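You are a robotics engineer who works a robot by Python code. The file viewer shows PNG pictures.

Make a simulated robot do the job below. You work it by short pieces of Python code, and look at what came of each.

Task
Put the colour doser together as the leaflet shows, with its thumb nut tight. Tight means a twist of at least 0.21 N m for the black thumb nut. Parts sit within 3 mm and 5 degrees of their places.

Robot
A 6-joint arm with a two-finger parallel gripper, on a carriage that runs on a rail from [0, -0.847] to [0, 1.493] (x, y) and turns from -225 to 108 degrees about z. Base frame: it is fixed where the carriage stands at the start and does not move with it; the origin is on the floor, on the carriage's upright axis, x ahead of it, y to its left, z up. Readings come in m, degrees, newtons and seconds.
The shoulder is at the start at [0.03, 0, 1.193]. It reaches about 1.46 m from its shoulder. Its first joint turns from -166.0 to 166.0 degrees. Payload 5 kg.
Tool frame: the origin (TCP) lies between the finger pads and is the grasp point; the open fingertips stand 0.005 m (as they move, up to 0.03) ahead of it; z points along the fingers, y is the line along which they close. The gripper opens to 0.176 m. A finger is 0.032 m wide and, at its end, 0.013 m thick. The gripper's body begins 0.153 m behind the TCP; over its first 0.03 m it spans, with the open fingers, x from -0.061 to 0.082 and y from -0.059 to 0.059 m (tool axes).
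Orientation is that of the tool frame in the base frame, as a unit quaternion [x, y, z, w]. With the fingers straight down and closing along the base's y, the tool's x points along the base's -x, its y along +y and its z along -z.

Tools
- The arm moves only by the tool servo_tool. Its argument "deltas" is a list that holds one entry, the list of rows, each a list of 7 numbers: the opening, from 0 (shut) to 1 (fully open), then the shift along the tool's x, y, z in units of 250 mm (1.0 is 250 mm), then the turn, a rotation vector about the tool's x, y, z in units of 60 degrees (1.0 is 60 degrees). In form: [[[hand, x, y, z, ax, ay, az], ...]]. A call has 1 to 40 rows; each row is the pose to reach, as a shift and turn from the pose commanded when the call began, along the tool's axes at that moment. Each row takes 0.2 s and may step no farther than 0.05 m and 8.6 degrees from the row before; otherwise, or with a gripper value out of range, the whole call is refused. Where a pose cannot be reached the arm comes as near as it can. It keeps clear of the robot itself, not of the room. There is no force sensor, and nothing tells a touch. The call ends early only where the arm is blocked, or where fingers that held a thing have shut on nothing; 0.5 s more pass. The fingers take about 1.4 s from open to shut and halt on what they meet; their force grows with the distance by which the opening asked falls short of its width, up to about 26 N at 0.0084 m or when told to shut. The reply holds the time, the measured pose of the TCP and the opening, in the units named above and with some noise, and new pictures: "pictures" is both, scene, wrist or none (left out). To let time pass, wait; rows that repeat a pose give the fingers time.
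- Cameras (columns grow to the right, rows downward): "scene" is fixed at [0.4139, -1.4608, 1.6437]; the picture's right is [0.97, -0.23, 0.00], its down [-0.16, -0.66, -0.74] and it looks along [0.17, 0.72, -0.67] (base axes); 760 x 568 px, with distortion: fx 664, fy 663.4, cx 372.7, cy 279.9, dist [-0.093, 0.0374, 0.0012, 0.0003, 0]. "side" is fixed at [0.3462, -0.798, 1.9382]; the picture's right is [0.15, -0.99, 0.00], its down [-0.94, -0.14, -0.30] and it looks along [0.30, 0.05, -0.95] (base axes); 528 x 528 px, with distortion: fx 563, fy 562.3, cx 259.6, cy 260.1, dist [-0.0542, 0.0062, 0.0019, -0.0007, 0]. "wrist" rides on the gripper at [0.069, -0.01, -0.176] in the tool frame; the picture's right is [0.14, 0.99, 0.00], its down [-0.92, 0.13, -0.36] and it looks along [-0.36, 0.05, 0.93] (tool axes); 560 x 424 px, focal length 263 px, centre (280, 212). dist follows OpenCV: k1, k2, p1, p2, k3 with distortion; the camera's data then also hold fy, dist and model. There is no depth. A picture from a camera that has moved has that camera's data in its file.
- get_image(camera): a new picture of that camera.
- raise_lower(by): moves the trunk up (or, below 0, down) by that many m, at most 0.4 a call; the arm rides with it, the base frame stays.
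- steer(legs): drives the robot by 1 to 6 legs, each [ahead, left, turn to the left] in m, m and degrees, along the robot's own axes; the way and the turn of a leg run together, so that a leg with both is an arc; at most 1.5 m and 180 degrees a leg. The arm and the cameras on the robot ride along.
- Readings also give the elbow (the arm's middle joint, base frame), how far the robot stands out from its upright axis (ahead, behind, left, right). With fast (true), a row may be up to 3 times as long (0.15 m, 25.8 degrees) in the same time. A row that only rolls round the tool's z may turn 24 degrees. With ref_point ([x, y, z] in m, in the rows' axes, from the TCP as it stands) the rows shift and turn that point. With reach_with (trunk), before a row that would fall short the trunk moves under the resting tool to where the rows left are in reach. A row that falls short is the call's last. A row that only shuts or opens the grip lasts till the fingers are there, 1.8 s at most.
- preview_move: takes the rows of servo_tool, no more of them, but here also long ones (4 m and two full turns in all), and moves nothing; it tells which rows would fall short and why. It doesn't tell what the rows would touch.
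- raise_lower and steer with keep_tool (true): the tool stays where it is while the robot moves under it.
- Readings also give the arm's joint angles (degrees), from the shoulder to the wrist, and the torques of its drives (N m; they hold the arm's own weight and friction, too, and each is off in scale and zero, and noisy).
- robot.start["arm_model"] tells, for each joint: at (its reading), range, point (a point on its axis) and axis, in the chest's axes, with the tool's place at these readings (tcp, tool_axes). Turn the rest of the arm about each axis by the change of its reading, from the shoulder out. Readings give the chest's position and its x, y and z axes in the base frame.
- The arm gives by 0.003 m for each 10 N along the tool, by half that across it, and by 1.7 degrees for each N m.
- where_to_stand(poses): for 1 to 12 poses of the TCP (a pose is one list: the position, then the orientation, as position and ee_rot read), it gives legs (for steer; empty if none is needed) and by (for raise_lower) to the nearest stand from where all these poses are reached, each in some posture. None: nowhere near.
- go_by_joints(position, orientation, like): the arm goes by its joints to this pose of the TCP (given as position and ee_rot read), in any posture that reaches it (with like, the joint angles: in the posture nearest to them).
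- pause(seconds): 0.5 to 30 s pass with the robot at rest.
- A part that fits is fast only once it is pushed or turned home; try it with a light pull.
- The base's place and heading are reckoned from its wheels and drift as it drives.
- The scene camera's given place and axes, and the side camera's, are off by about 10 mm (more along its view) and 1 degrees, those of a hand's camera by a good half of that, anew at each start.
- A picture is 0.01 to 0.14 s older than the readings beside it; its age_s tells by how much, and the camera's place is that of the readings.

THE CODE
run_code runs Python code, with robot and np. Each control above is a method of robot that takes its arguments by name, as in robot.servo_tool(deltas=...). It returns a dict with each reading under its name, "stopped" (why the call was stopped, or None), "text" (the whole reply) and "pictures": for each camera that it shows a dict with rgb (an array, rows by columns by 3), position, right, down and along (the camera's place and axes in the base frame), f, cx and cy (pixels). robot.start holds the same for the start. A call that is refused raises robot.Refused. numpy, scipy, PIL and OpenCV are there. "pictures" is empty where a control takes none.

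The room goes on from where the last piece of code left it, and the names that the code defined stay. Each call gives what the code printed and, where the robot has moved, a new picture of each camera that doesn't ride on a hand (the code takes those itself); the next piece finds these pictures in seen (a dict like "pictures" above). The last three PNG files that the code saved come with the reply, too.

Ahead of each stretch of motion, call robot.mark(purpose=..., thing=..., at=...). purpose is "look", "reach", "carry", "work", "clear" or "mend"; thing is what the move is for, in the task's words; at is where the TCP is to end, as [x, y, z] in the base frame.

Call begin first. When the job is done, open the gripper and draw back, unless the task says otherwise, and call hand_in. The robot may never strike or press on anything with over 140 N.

Request:
begin()

```text
The code runs in /workdir/runs/start0.
time: 0.0
position: [0.2585, -0.8175, 1.23]
ee_rot: [0.001, 1.0, 0.0, 0.0]
grip_width: 0.1764
joint angles: [74.4, 33.8, 0.0, 79.5, 0.0, 66.7, -74.4]
joint torques: [-6.91, -64.88, 4.12, -25.98, -0.36, -0.57, -1.1]
elbow: [0.1387, -0.3829, 1.7078]
trunk travel left (down, up): [-0.16, 0.19]
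robot x, y, heading: [0.0009, 0.0017, 0.0]
stands out: [0.32, 0.247, 1.723, 1.077]
chest position: [0.0003, -0.0008, 1.1938]
chest axes: [[1.0, 0.0, 0.0], [0.0, 1.0, 0.0], [0.0, 0.0, 1.0]]
at 0 s; pictures: scene, side
```

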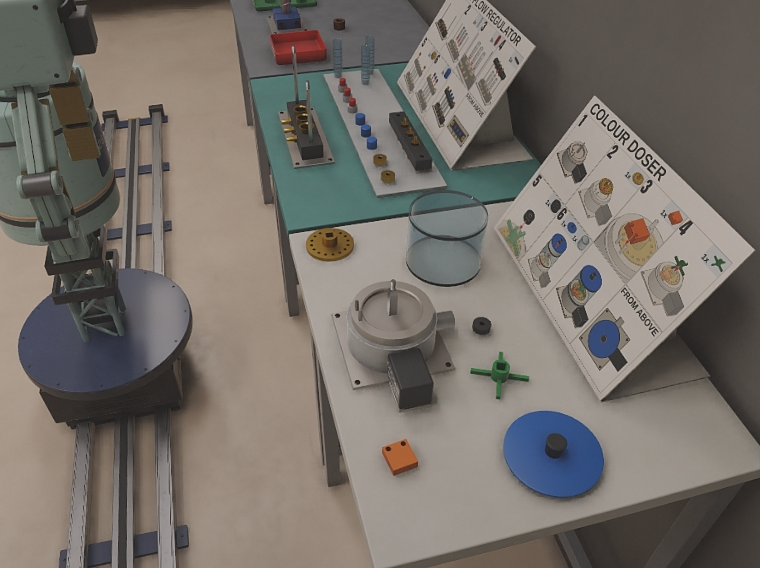

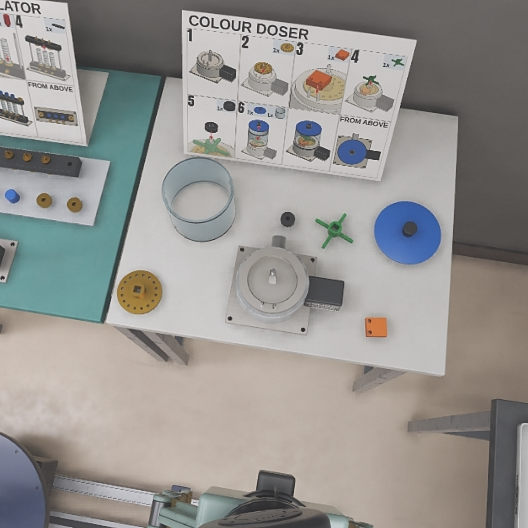

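```python
from PIL import Image
import cv2, json
print(robot.start.keys())
for k,v in robot.start.items():
    if k!='pictures': print(k, v)
for c,p in robot.start['pictures'].items():
    print(c,{k:(v if k!='rgb' else v.shape) for k,v in p.items()})
def crop(rgb,x0,y0,x1,y1,s,name):
    im=Image.fromarray(rgb[y0:y1,x0:x1]).resize(((x1-x0)*s,(y1-y0)*s),Image.BICUBIC); im.save(name)
P=robot.start['pictures']
crop(P['side']['rgb'],170,0,430,190,5,'a.png')
crop(P['scene']['rgb'],485,85,760,410,4,'b.png')
w=robot.get_image(camera='wrist')
print(w['text'])
Image.fromarray(w['pictures']['wrist']['rgb']).save('c.png')
```

```text
dict_keys(['stopped', 'text', 'time', 'position', 'ee_rot', 'grip_width', 'joint angles', 'joint torques', 'elbow', 'trunk travel left (down, up)', 'robot x, y, heading', 'stands out', 'chest position', 'chest axes', 'pictures', 'arm_model'])
stopped None
text time: 0.0
position: [0.2585, -0.8175, 1.23]
ee_rot: [0.001, 1.0, 0.0, 0.0]
grip_width: 0.1764
joint angles: [74.4, 33.8, 0.0, 79.5, 0.0, 66.7, -74.4]
joint torques: [-6.91, -64.88, 4.12, -25.98, -0.36, -0.57, -1.1]
elbow: [0.1387, -0.3829, 1.7078]
trunk travel left (down, up): [-0.16, 0.19]
robot x, y, heading: [0.0009, 0.0017, 0.0]
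stands out: [0.32, 0.247, 1.723, 1.077]
chest position: [0.0003, -0.0008, 1.1938]
chest axes: [[1.0, 0.0, 0.0], [0.0, 1.0, 0.0], [0.0, 0.0, 1.0]]
time 0.0
position [0.2585, -0.8175, 1.23]
ee_rot [0.001, 1.0, 0.0, 0.0]
grip_width 0.1764
joint angles [74.4, 33.8, 0.0, 79.5, 0.0, 66.7, -74.4]
joint torques [-6.91, -64.88, 4.12, -25.98, -0.36, -0.57, -1.1]
elbow [0.1387, -0.3829, 1.7078]
trunk travel left (down, up) [-0.16, 0.19]
robot x, y, heading [0.0009, 0.0017, 0.0]
stands out [0.32, 0.247, 1.723, 1.077]
chest position [0.0003, -0.0008, 1.1938]
chest axes [[1.0, 0.0, 0.0], [0.0, 1.0, 0.0], [0.0, 0.0, 1.0]]
arm_model {'at': [74.38, 33.81, 0.0, 79.46, -0.01, 66.73, -74.38], 'range': [[-164.0, 164.0], [-84.0, 118.0], [0.0, 0.0], [2.0, 147.0], [-164.0, 164.0], [-115.0, 115.0], [-172.0, 172.0]], 'point': [[0.03, 0.0, -0.178], [0.03, 0.0, 0.0], [0.0592, -0.1044, 0.1619], [0.1374, -0.3841, 0.5147], [0.1795, -0.5344, 0.4966], [0.2586, -0.8174, 0.3702], [0.2586, -0.8174, 0.3002]], 'axis': [[0.0, 0.0, -1.0], [0.9631, 0.2693, 0.0], [0.0, 0.0, 0.0], [0.9631, 0.2693, 0.0], [0.2474, -0.8847, -0.395], [0.963, 0.2694, -0.0001], [-0.0001, 0.0, -1.0]], 'slides': [False, False, False, False, False, False, False], 'tcp': [0.2586, -0.8174, 0.0372], 'tool_axes': [[-1.0, -0.0001, 0.0001], [-0.0001, 1.0, 0.0], [-0.0001, 0.0, -1.0]]}
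scene {'position': array([ 0.4139, -1.4608,  1.6437]), 'right': array([ 0.9724, -0.2334,  0.    ]), 'down': array([-0.1574, -0.6556, -0.7386]), 'along': array([ 0.1724,  0.7182, -0.6742]), 'f': 664.0, 'cx': 372.7, 'cy': 279.9, 'fy': 663.4, 'dist': array([-0.093 ,  0.0374,  0.0012,  0.0003,  0.    ]), 'model': 'radial', 'age_s': 0.026, 'rgb': (568, 760, 3)}
wrist {'position': array([ 0.1894, -0.828 ,  1.4055]), 'right': array([-1.379e-01,  9.905e-01, -7.000e-04]), 'down': array([0.9231, 0.1288, 0.3624]), 'along': array([ 0.359 ,  0.0493, -0.9321]), 'f': 263.0, 'cx': 280.0, 'cy': 212.0, 'age_s': 0.033, 'rgb': (424, 560, 3)}
side {'position': array([ 0.3462, -0.798 ,  1.9382]), 'right': array([ 0.1504, -0.9886,  0.    ]), 'down': array([-0.9417, -0.1432, -0.3044]), 'along': array([ 0.3009,  0.0458, -0.9526]), 'f': 563.0, 'cx': 259.6, 'cy': 260.1, 'fy': 562.3, 'dist': array([-0.0542,  0.0062,  0.0019, -0.0007,  0.    ]), 'model': 'radial', 'age_s': 0.032, 'rgb': (528, 528, 3)}
taken
at 0 s; pictures: a.png, b.png, c.png
```

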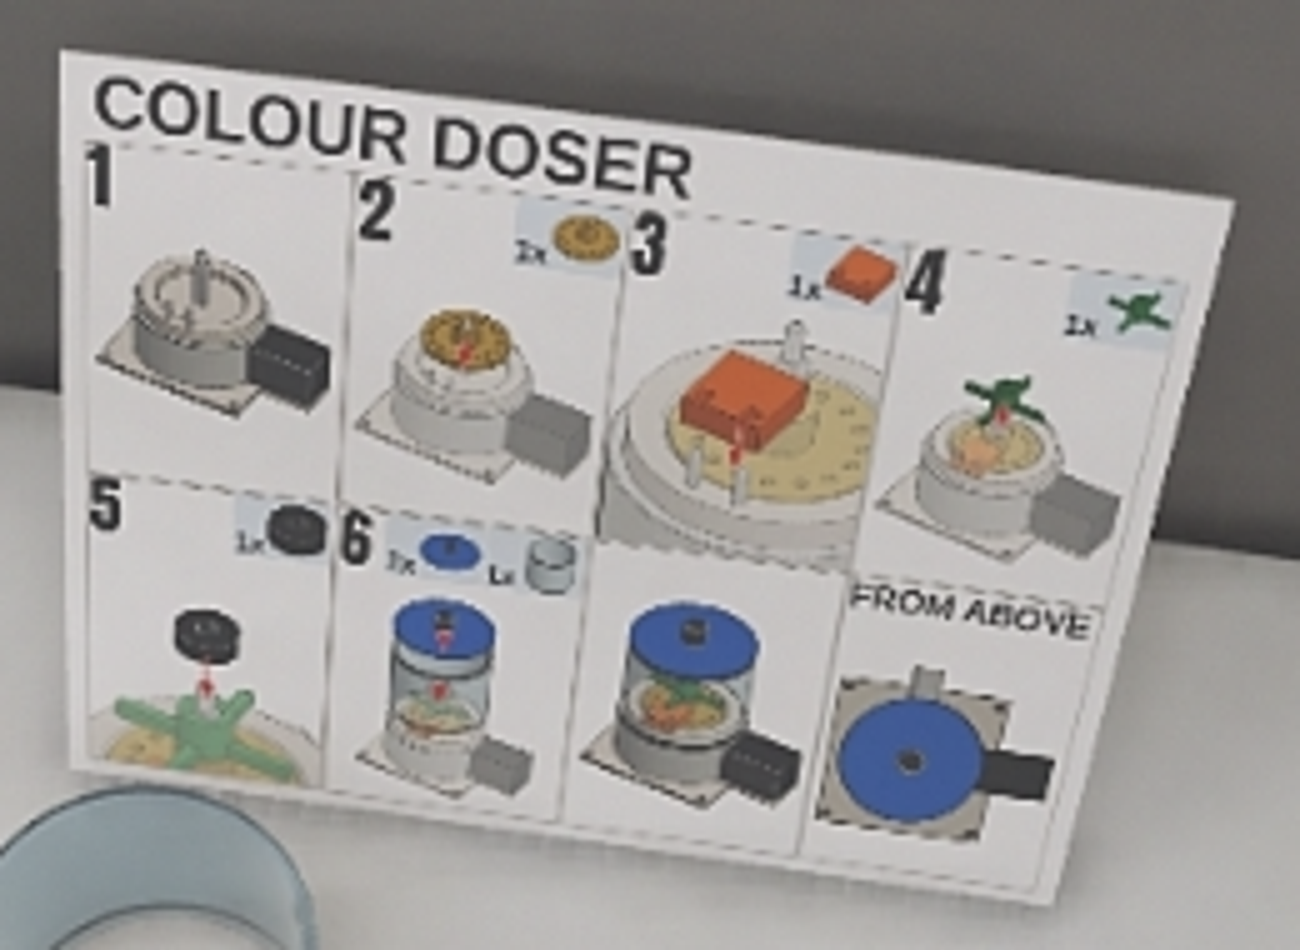

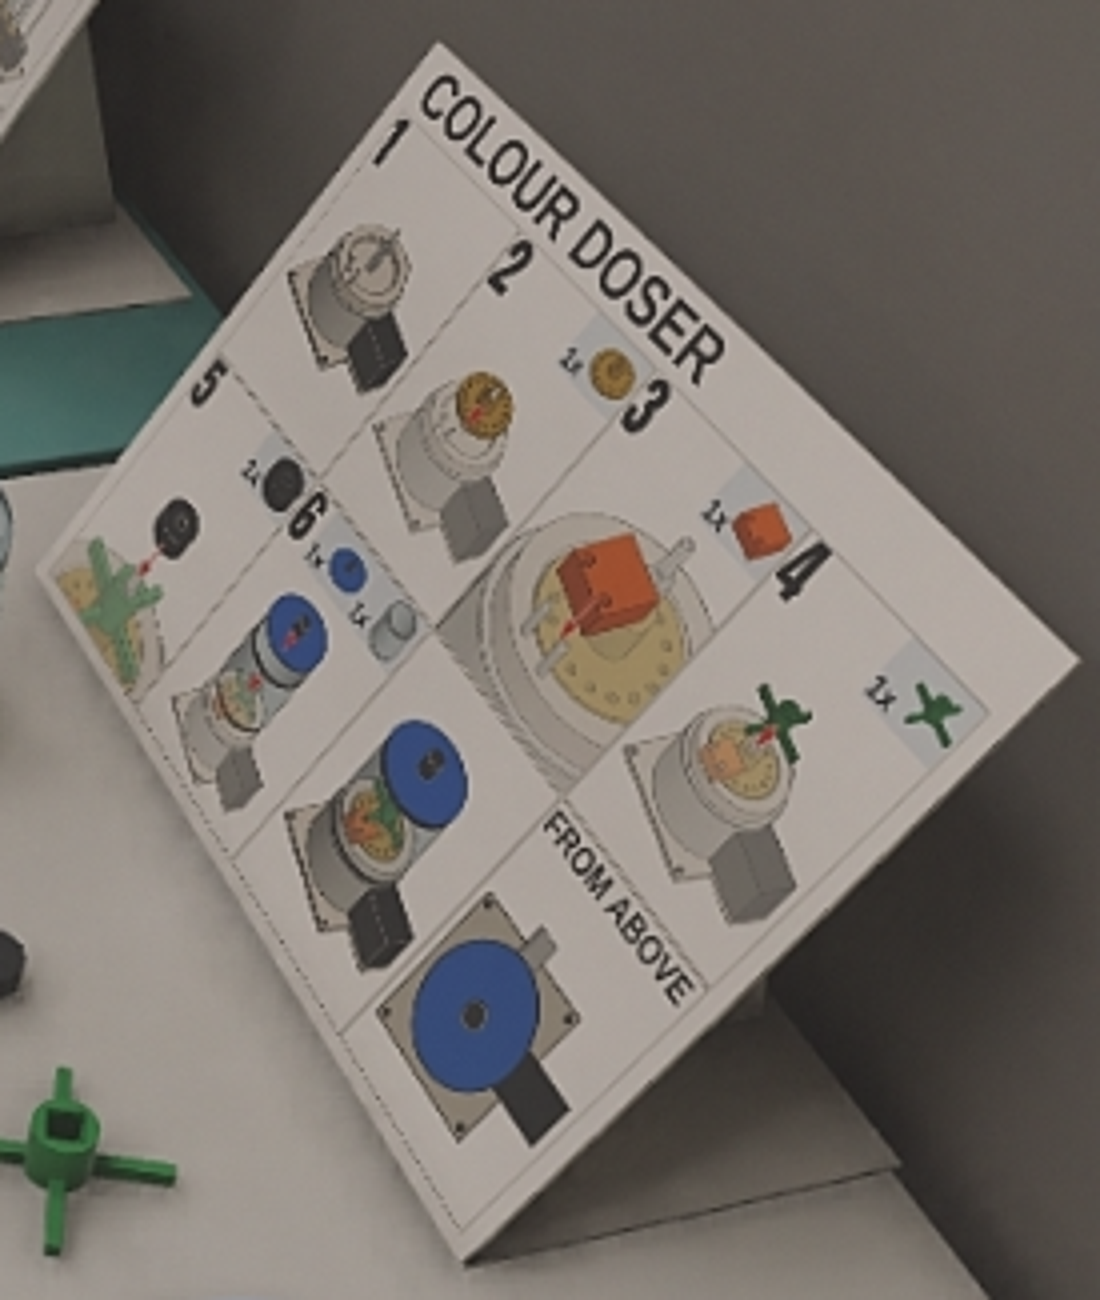

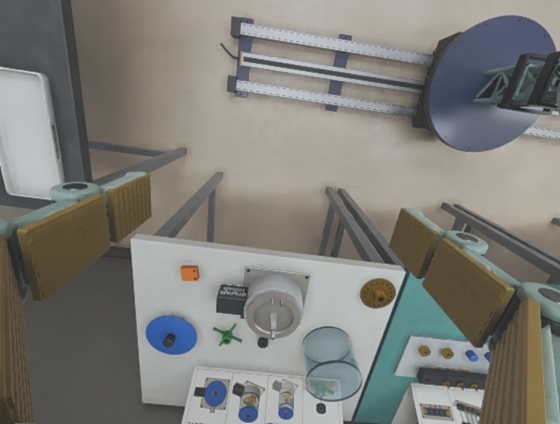

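```python
def grab(cam,n=6):
    acc=None
    for i in range(n):
        r=robot.get_image(camera=cam); p=r['pictures'][cam]
        acc=p['rgb'].astype(float) if acc is None else acc+p['rgb']
    p=dict(p); p['rgb']=np.clip(acc/n+.5,0,255).astype(np.uint8); p['f32']=acc/n
    return p
S0=grab('scene',10); D0=grab('side',10); W0=grab('wrist',10)
from PIL import ImageDraw
def crop(rgb,x0,y0,x1,y1,s,name,grid=10,gain=1.0,pts=None,lines=None):
    a=np.clip(rgb[y0:y1,x0:x1].astype(float)*gain,0,255).astype(np.uint8)
    im=Image.fromarray(a).resize((a.shape[1]*s,a.shape[0]*s),Image.LANCZOS)
    d=ImageDraw.Draw(im)
    if grid:
        for x in range((x0//grid+1)*grid,x1,grid):
            X=(x-x0+.5)*s; d.line([(X,0),(X,8)],fill=(255,0,0)); d.text((X+2,8),str(x),fill=(255,0,0))
        for y in range((y0//grid+1)*grid,y1,grid):
            Y=(y-y0+.5)*s; d.line([(0,Y),(8,Y)],fill=(255,0,0)); d.text((10,Y-5),str(y),fill=(255,0,0))
    if pts is not None:
        for (x,y) in pts:
            X=(x-x0+.5)*s;Y=(y-y0+.5)*s; d.ellipse([X-1.2,Y-1.2,X+1.2,Y+1.2],fill=(255,0,255))
    if lines is not None:
        for L in lines:
            d.line([((x-x0+.5)*s,(y-y0+.5)*s) for x,y in L],fill=(255,0,255))
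    im.save(name)
crop(S0['rgb'],295,215,505,420,6,'a.png',gain=1.3)
crop(D0['rgb'],205,195,395,345,7,'b.png')
crop(D0['rgb'],105,145,255,325,6,'c.png')
```

```text
at 0 s; pictures: a.png, b.png, c.png
```

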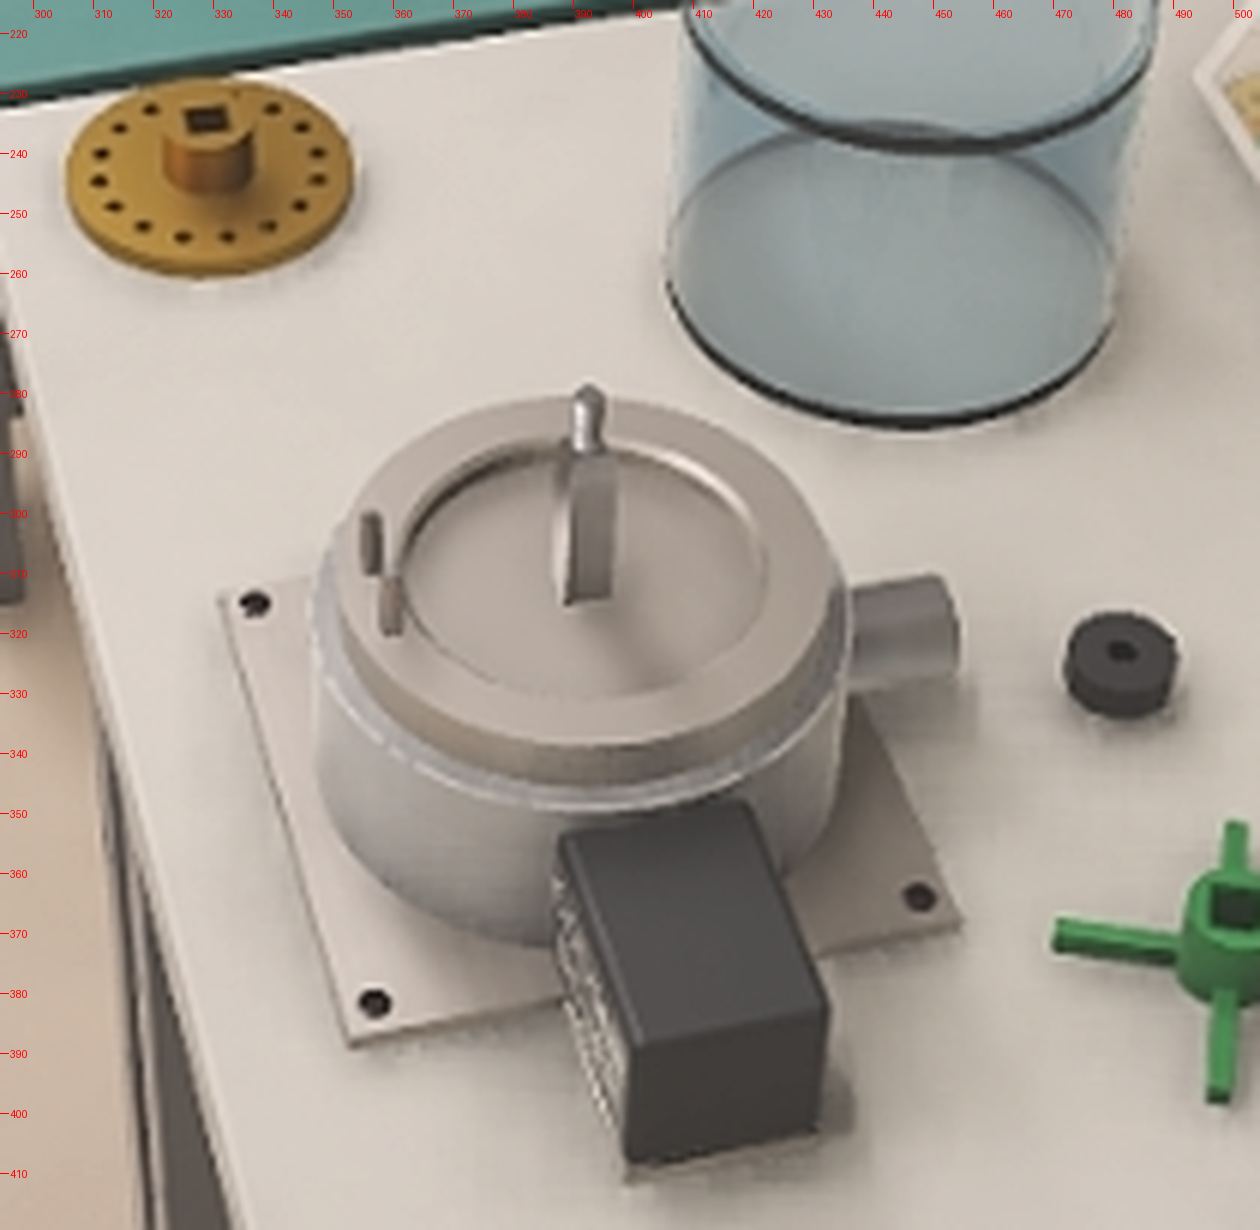

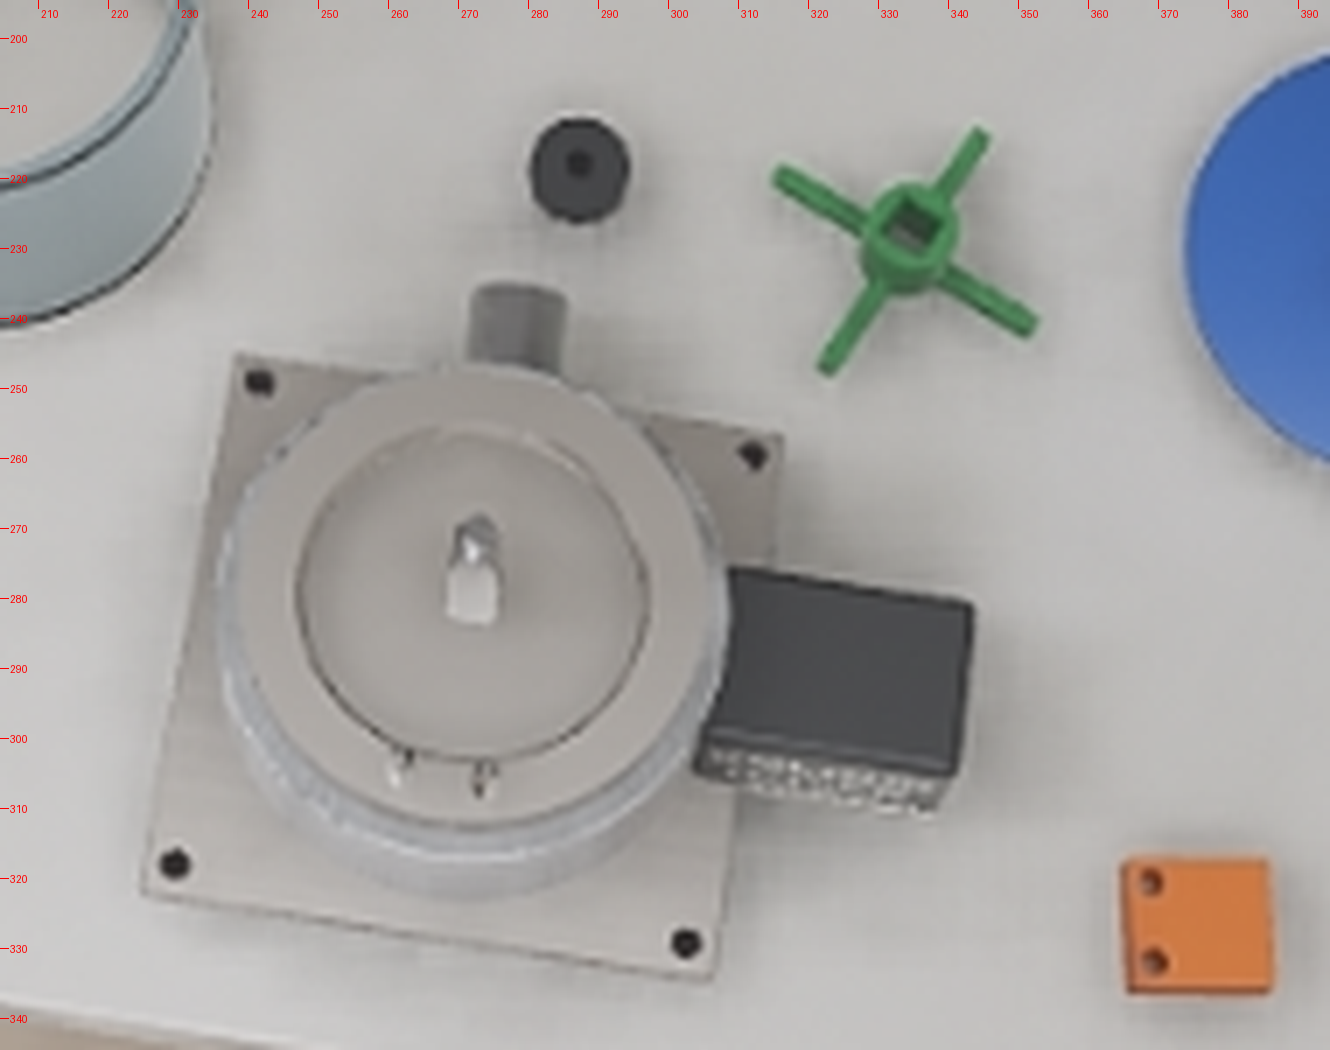

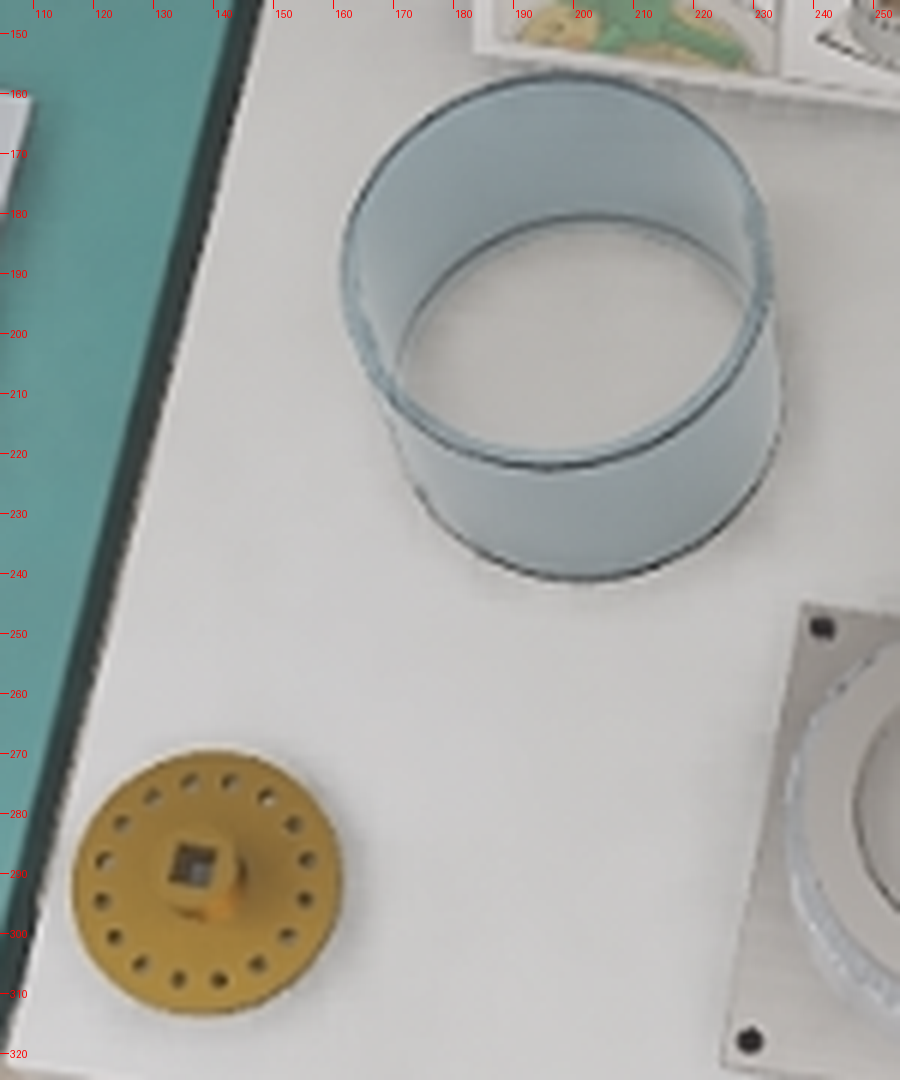

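```python
crop(S0['rgb'],370,300,615,505,6,'a.png',gain=1.3)
crop(D0['rgb'],340,180,460,390,6,'b.png')
crop(W0['rgb'],125,225,415,424,5,'c.png')
```

```text
at 0 s; pictures: a.png, b.png, c.png
```

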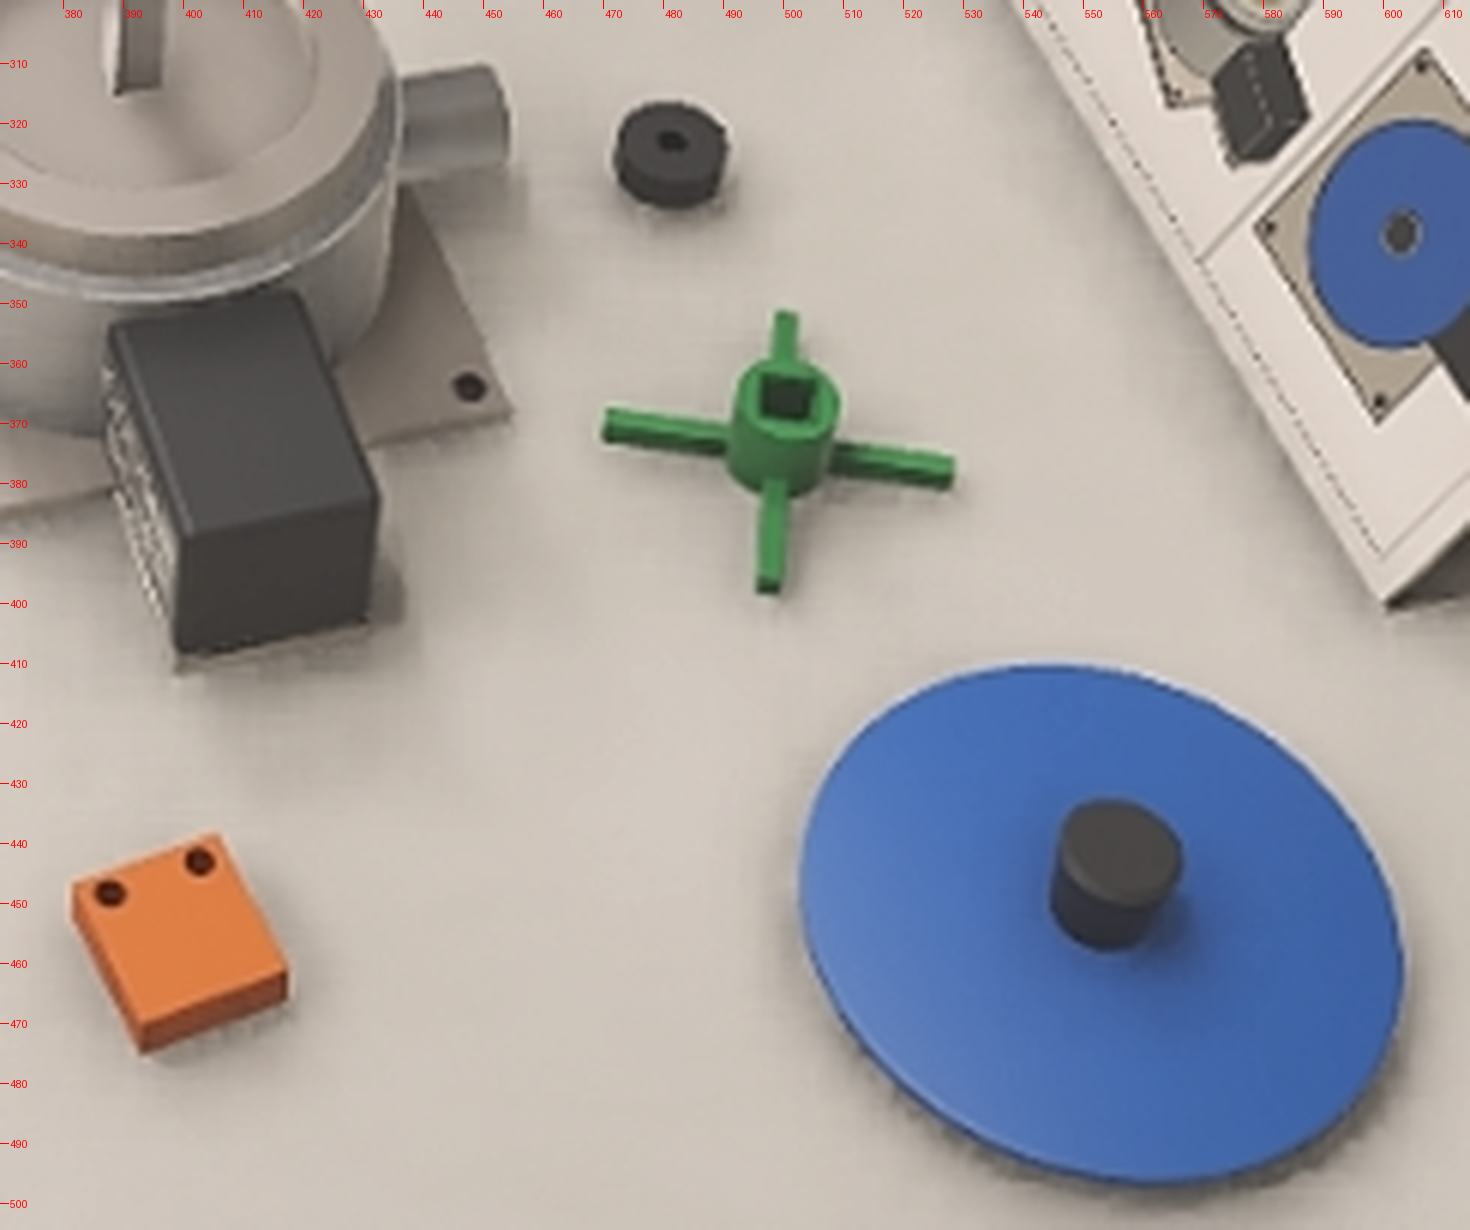

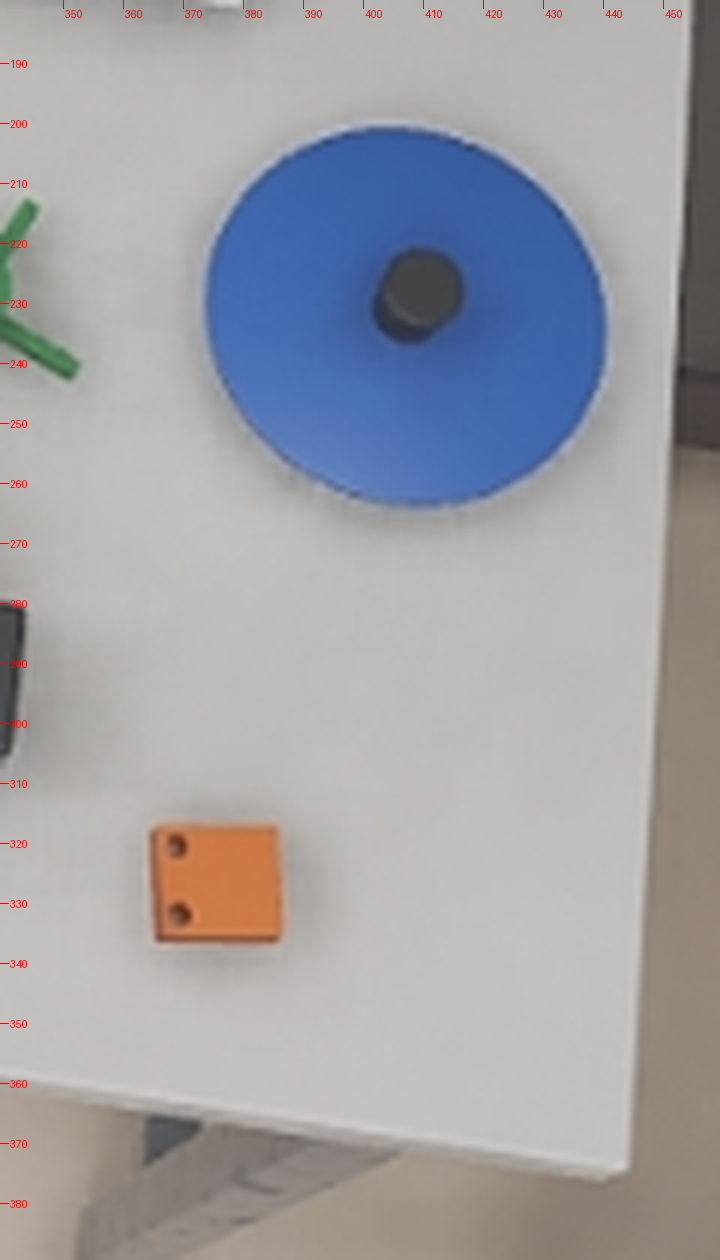

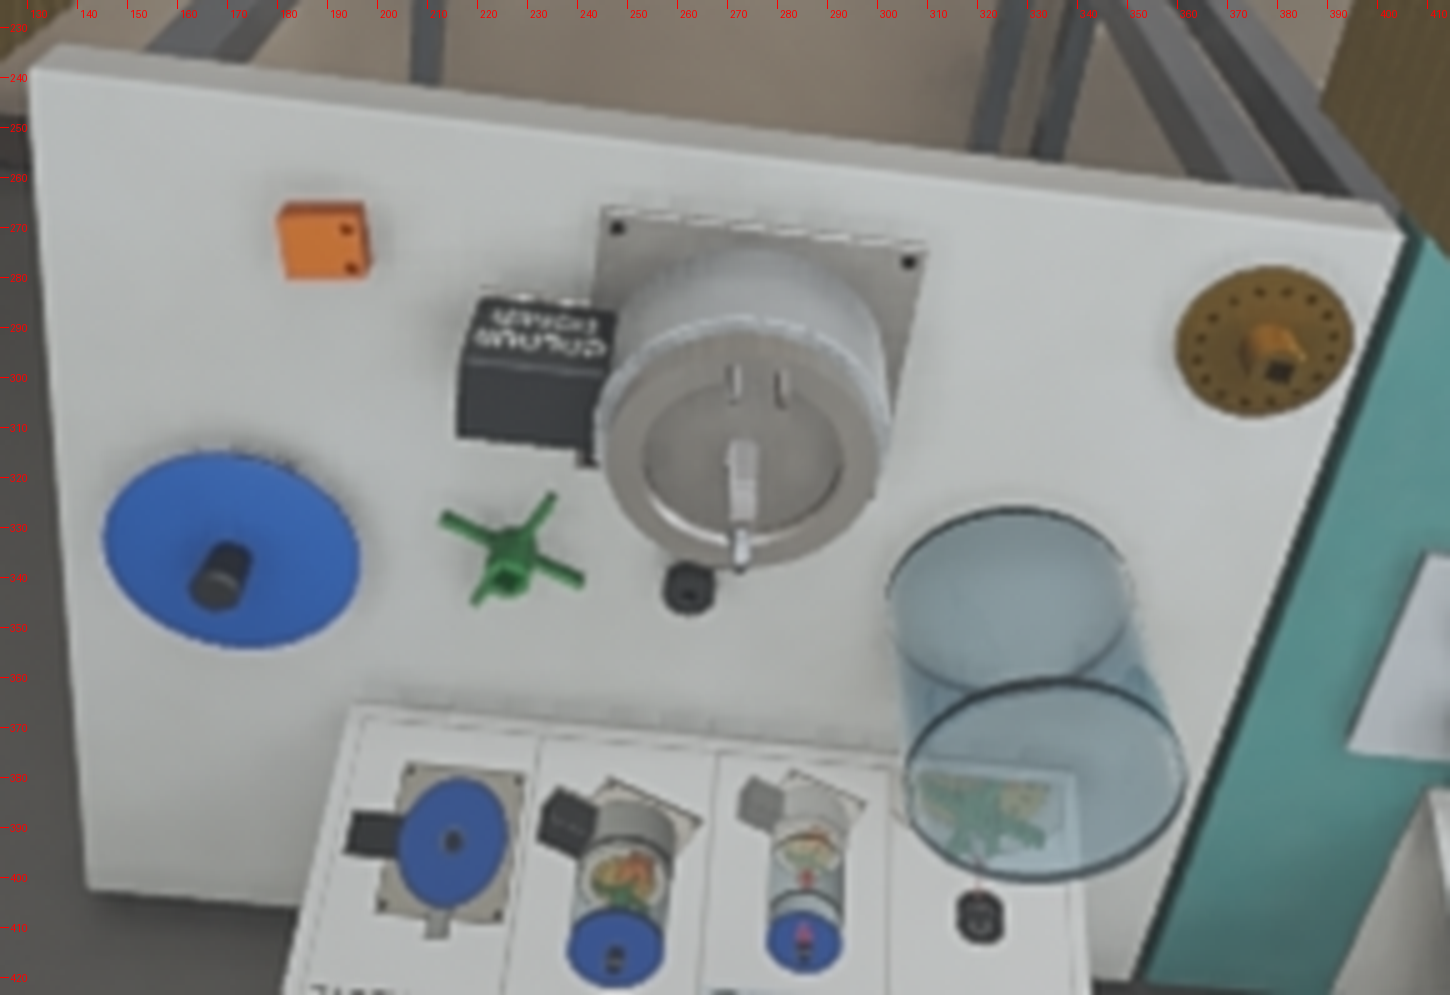

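```python
crop(D0['rgb'],180,25,300,170,9,'a.png',grid=0)
crop(D0['rgb'],280,35,415,180,9,'b.png',grid=0)
crop(S0['rgb'],490,120,740,390,5,'c.png',grid=0,gain=1.4)
```

```text
at 0 s; pictures: a.png, b.png, c.png
```

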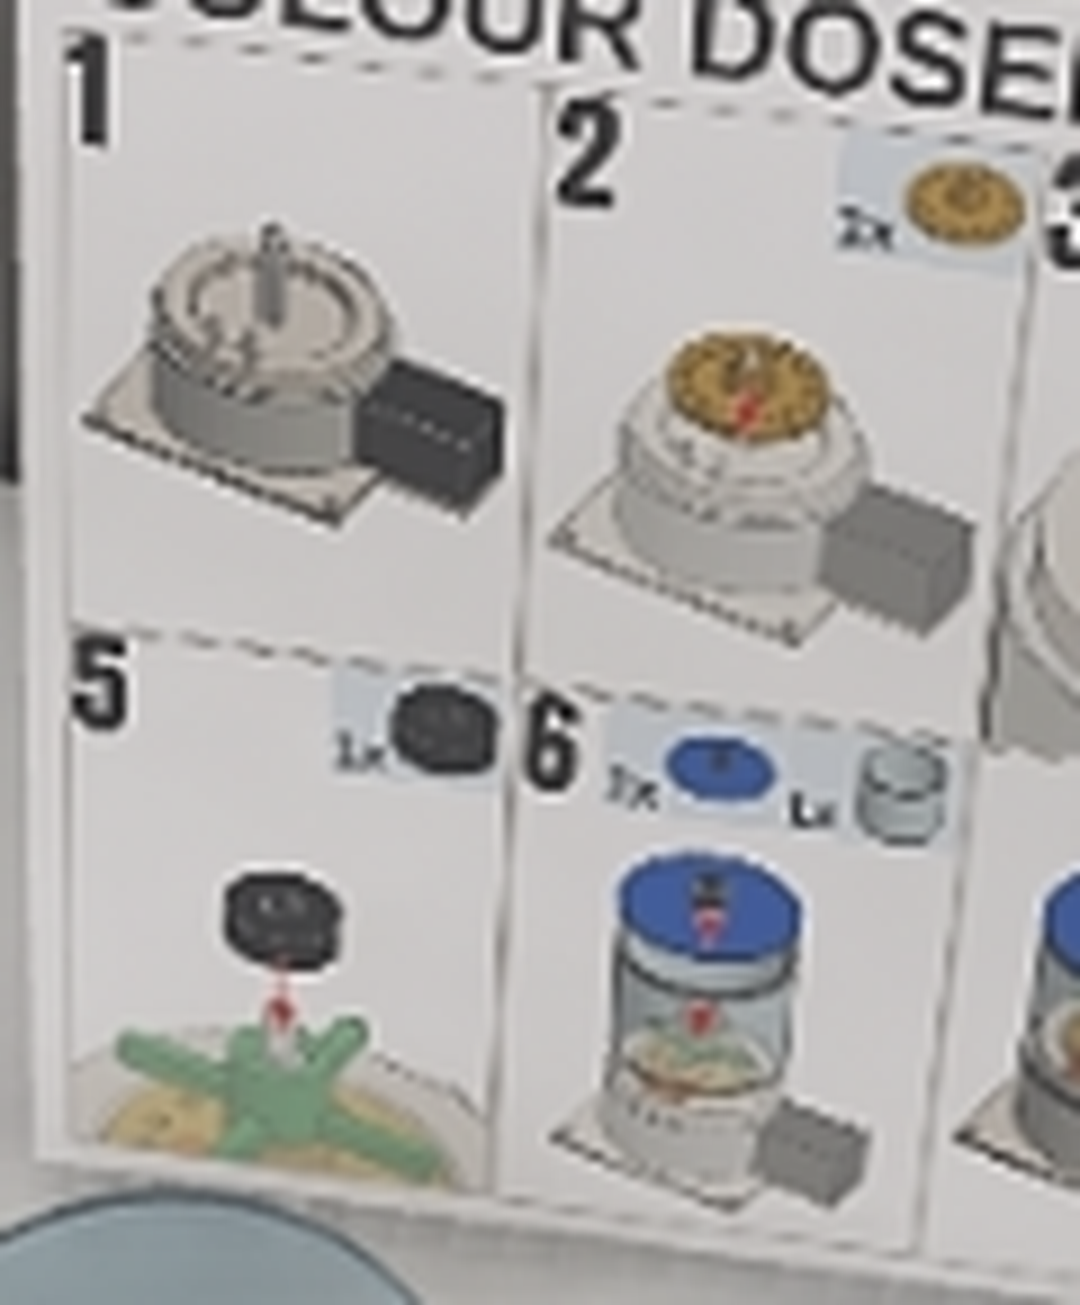

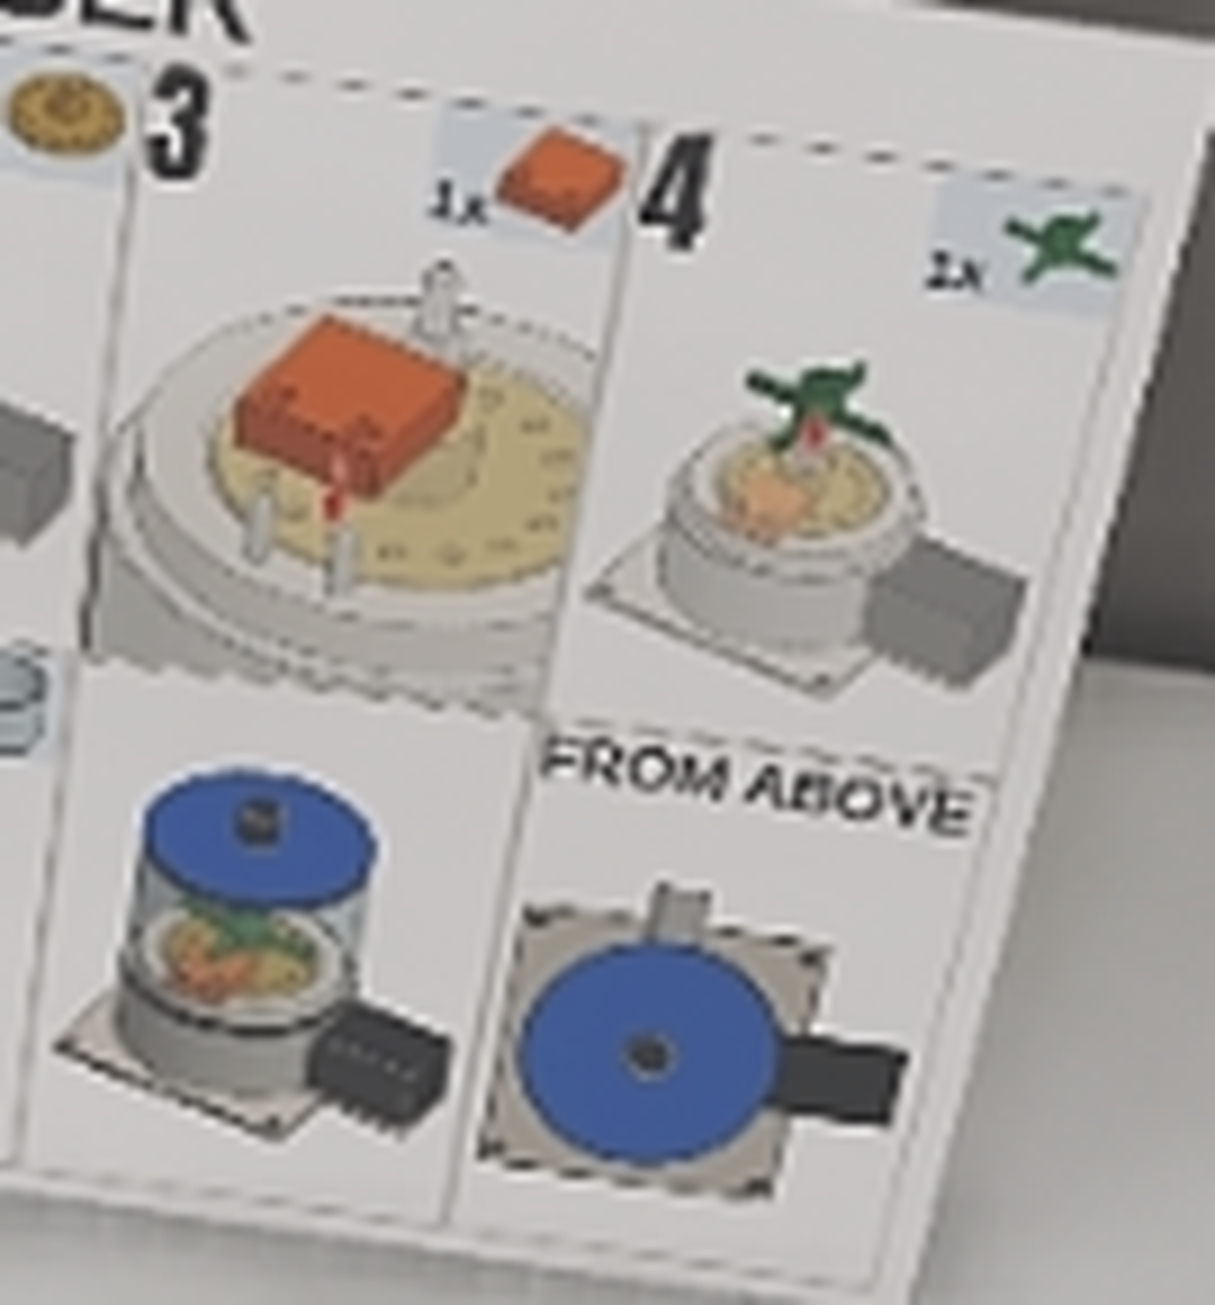

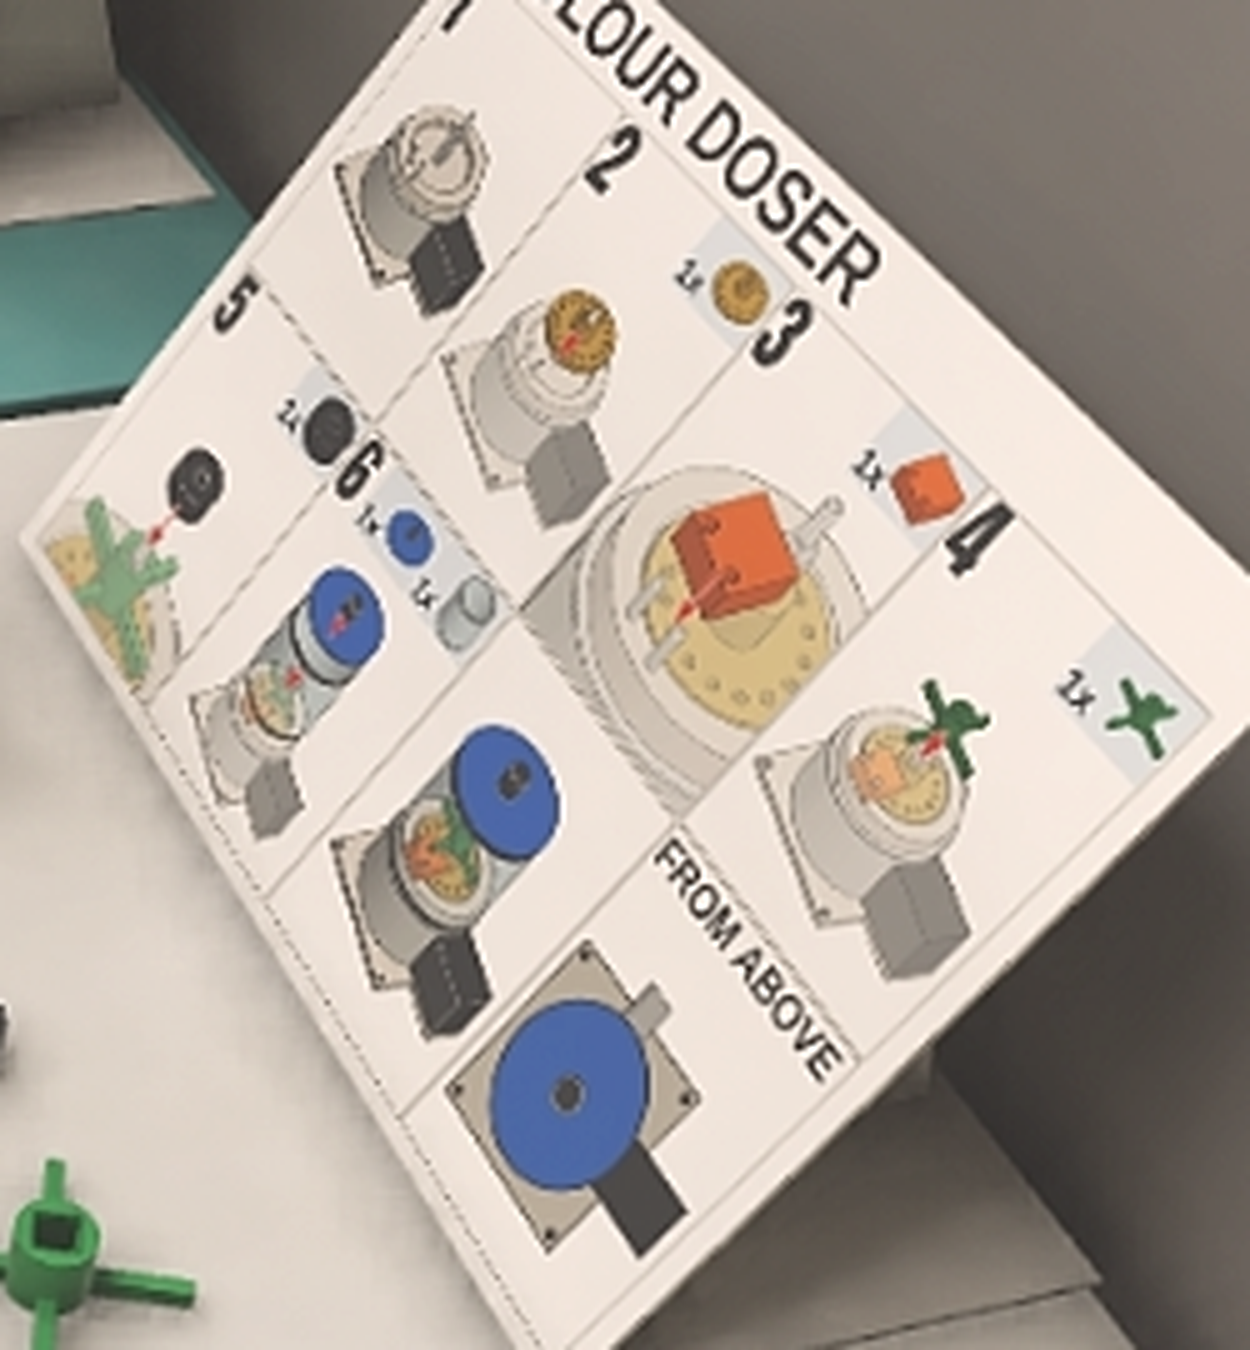

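```python
from scipy.spatial.transform import Rotation as Rot
from scipy.optimize import least_squares
from scipy import ndimage as ndi
np.set_printoptions(precision=4,suppress=True,linewidth=160)
def ortho(M):
    u,s,vt=np.linalg.svd(M); return u@vt
def mkcam(p):
    return dict(C=np.array(p['position'],float),R=ortho(np.stack([p['right'],p['down'],p['along']],1)),f=p['f'],fy=p.get('fy',p['f']),cx=p['cx'],cy=p['cy'],dist=np.array(p.get('dist',np.zeros(5)),float))
def proj(c,X):
    X=np.asarray(X,float); q=(X-c['C'])@c['R']; x=q[...,0]/q[...,2]; y=q[...,1]/q[...,2]
    k1,k2,p1,p2,k3=c['dist']; r2=x*x+y*y; g=1+k1*r2+k2*r2*r2+k3*r2**3
    xd=x*g+2*p1*x*y+p2*(r2+2*x*x); yd=y*g+p1*(r2+2*y*y)+2*p2*x*y
    return np.stack([c['f']*xd+c['cx'],c['fy']*yd+c['cy']],-1)
def ray(c,uv):
    uv=np.asarray(uv,float); xd=(uv[...,0]-c['cx'])/c['f']; yd=(uv[...,1]-c['cy'])/c['fy']; x,y=xd,yd
    k1,k2,p1,p2,k3=c['dist']
    for i in range(12):
        r2=x*x+y*y; g=1+k1*r2+k2*r2*r2
        x,y=(xd-2*p1*x*y-p2*(r2+2*x*x))/g,(yd-p1*(r2+2*y*y)-2*p2*x*y)/g
    d=np.stack([x,y,np.ones_like(x)],-1)@c['R'].T
    return d/np.linalg.norm(d,axis=-1,keepdims=True)
def onz(c,uv,z):
    d=ray(c,uv); return c['C']+d*((z-c['C'][2])/d[...,2])[...,None]
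def tri(obs):
    A=np.zeros((3,3));b=np.zeros(3)
    for c,uv in obs:
        d=ray(c,uv);M=np.eye(3)-np.outer(d,d);A+=M;b+=M@c['C']
    return np.linalg.solve(A,b)
def blob(p,uv,r=3,ch=None):
    g=p['f32'].mean(2) if ch is None else p['f32'][...,ch]
    u,v=uv
    for it in range(5):
        x0,y0=int(round(u)),int(round(v)); R=int(np.ceil(r))+1
        yy,xx=np.mgrid[y0-R:y0+R+1,x0-R:x0+R+1]; a=g[yy,xx]; d=np.hypot(xx-u,yy-v)
        m=np.clip(r+.5-d,0,1); bg=np.median(a[(d>r-.7)&(d<r+.8)]); lo=a[d<r].min()
        w=np.clip(bg-.25*(bg-lo)-a,0,None)*m
        u,v=(w*xx).sum()/w.sum(),(w*yy).sum()/w.sum()
    return np.array([u,v])
cS,cD,cW=mkcam(S0),mkcam(D0),mkcam(W0)
OBS={} # (view,name)->(uv,sigma)
def add(view,p,name,uv,r=None,s=.3,ch=None):
    OBS[(view,name)]=(blob(p,uv,r,ch) if r else np.array(uv,float), s)
for n,uv in dict(sNL=(336.9,315),sNR=(357,381.5),sFR=(447.6,364)).items(): add('S',S0,n,uv,3.5)
for n,uv in dict(oN=(387.8,448.3),oF=(402.7,443)).items(): add('S',S0,n,uv,3.3,ch=0)
add('S',S0,'nut',(481.4,323),3.3); add('S',S0,'dsq',(328.8,234.5),4.5,.5); add('S',S0,'knob',(556.3,441.3),s=.6); add('S',S0,'gsq',(500.7,365.6),s=.6)
add('S',S0,'tip',(392.6,280.5),s=1); add('S',S0,'pL',(356.2,300.8),s=1); add('S',S0,'pR',(359.4,311.5),s=1)
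for n,uv in dict(sNL=(229.5,318),sNR=(302.5,329.3),sFR=(312,259.5),sFL=(241.5,249)).items(): add('D',D0,n,uv,3.2)
for n,uv in dict(oN=(369.4,331.8),oF=(369,320.5)).items(): add('D',D0,n,uv,2.6,.4,ch=0)
add('D',D0,'nut',(287.2,217.8),3); add('D',D0,'dsq',(136.7,288.8),s=.5); add('D',D0,'knob',(410.2,227.2),s=.6); add('D',D0,'gsq',(334.9,227),s=.6)
add('D',D0,'tip',(272.7,270.5),s=1); add('D',D0,'pL',(261.8,302.5),s=1); add('D',D0,'pR',(274,304.5),s=1)
for n,uv in dict(sNL=(306.2,276.9),sNR=(247.8,270.1)).items(): add('W0',W0,n,uv,2.6)
for n,uv in dict(oN=(193.8,270.4),oF=(194.9,278)).items(): add('W0',W0,n,uv,2,.4,ch=0)
add('W0',W0,'nut',(262.2,343.5),2.2,.5); add('W0',W0,'dsq',(380.3,298.7),s=.5); add('W0',W0,'knob',(167.3,343),s=.7); add('W0',W0,'gsq',(226,340.3),s=.7)
add('W0',W0,'tip',(272.3,337.8),s=1); add('W0',W0,'pL',(280.5,305),s=1); add('W0',W0,'pR',(271.3,304),s=1)
cams={'S':cS,'D':cD,'W0':cW}
for n in sorted({k[1] for k in OBS}):
    o=[(cams[v],OBS[(v,n)][0]) for v in cams if (v,n) in OBS]
    if len(o)>1:
        X=tri(o); print(n,X,[np.round(proj(c,X)-uv,1) for c,uv in o])
r=robot.get_image(camera='wrist'); print(r.keys()); 
for i in range(4):
    p=robot.get_image(camera='wrist')['pictures']['wrist']; print(p['position'],p['right'],p['along'])
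```

```text
dsq [ 0.5694 -0.5302  0.8999] [array([ 7.1, -1.8]), array([1.3, 6.8]), array([2.4, 0.3])]
gsq [ 0.7555 -0.887   0.8953] [array([ 6.3, -2.5]), array([0.3, 5.2]), array([1. , 0.2])]
knob [ 0.7753 -1.0334  0.9035] [array([ 6.6, -3. ]), array([0.3, 4.9]), array([ 1. , -0.1])]
nut [ 0.7624 -0.7918  0.888 ] [array([ 6.4, -2.4]), array([0.6, 5.7]), array([1.3, 0.3])]
oF [ 0.5821 -0.9742  0.8843] [array([ 7. , -3.6]), array([0.8, 4.9]), array([ 0.7, -0.7])]
oN [ 0.5605 -0.9773  0.8839] [array([ 7.1, -3.5]), array([0.8, 4.9]), array([ 0.7, -0.7])]
pL [ 0.5655 -0.7711  0.9631] [array([ 7.3, -2.8]), array([1.4, 6.4]), array([ 1.8, -0.2])]
pR [ 0.5657 -0.792   0.9619] [array([ 7.5, -3.3]), array([0.9, 6.2]), array([ 1.1, -0.6])]
sFR [ 0.6878 -0.8496  0.8751] [array([ 6.5, -2.6]), array([-0.8,  5.3])]
sNL [ 0.546  -0.7122  0.8795] [array([ 7. , -2.7]), array([1.3, 6. ]), array([ 1.5, -0.3])]
sNR [ 0.5467 -0.8521  0.878 ] [array([ 6.9, -3. ]), array([1.1, 5.3]), array([ 1.1, -0.5])]
tip [ 0.6164 -0.7815  1.002 ] [array([ 6.7, -2.8]), array([1. , 5.9]), array([ 1.5, -0.2])]
dict_keys(['stopped', 'text', 'taken', 'pictures'])
[ 0.1894 -0.828   1.4055] [-0.1379  0.9905 -0.0007] [ 0.359   0.0493 -0.9321]
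[ 0.1894 -0.828   1.4055] [-0.1379  0.9905 -0.0007] [ 0.359   0.0493 -0.9321]
[ 0.1894 -0.828   1.4055] [-0.1379  0.9905 -0.0007] [ 0.359   0.0493 -0.9321]
[ 0.1894 -0.828   1.4055] [-0.1379  0.9905 -0.0007] [ 0.359   0.0493 -0.9321]
at 0 s; pictures: none, as the robot has not moved
```

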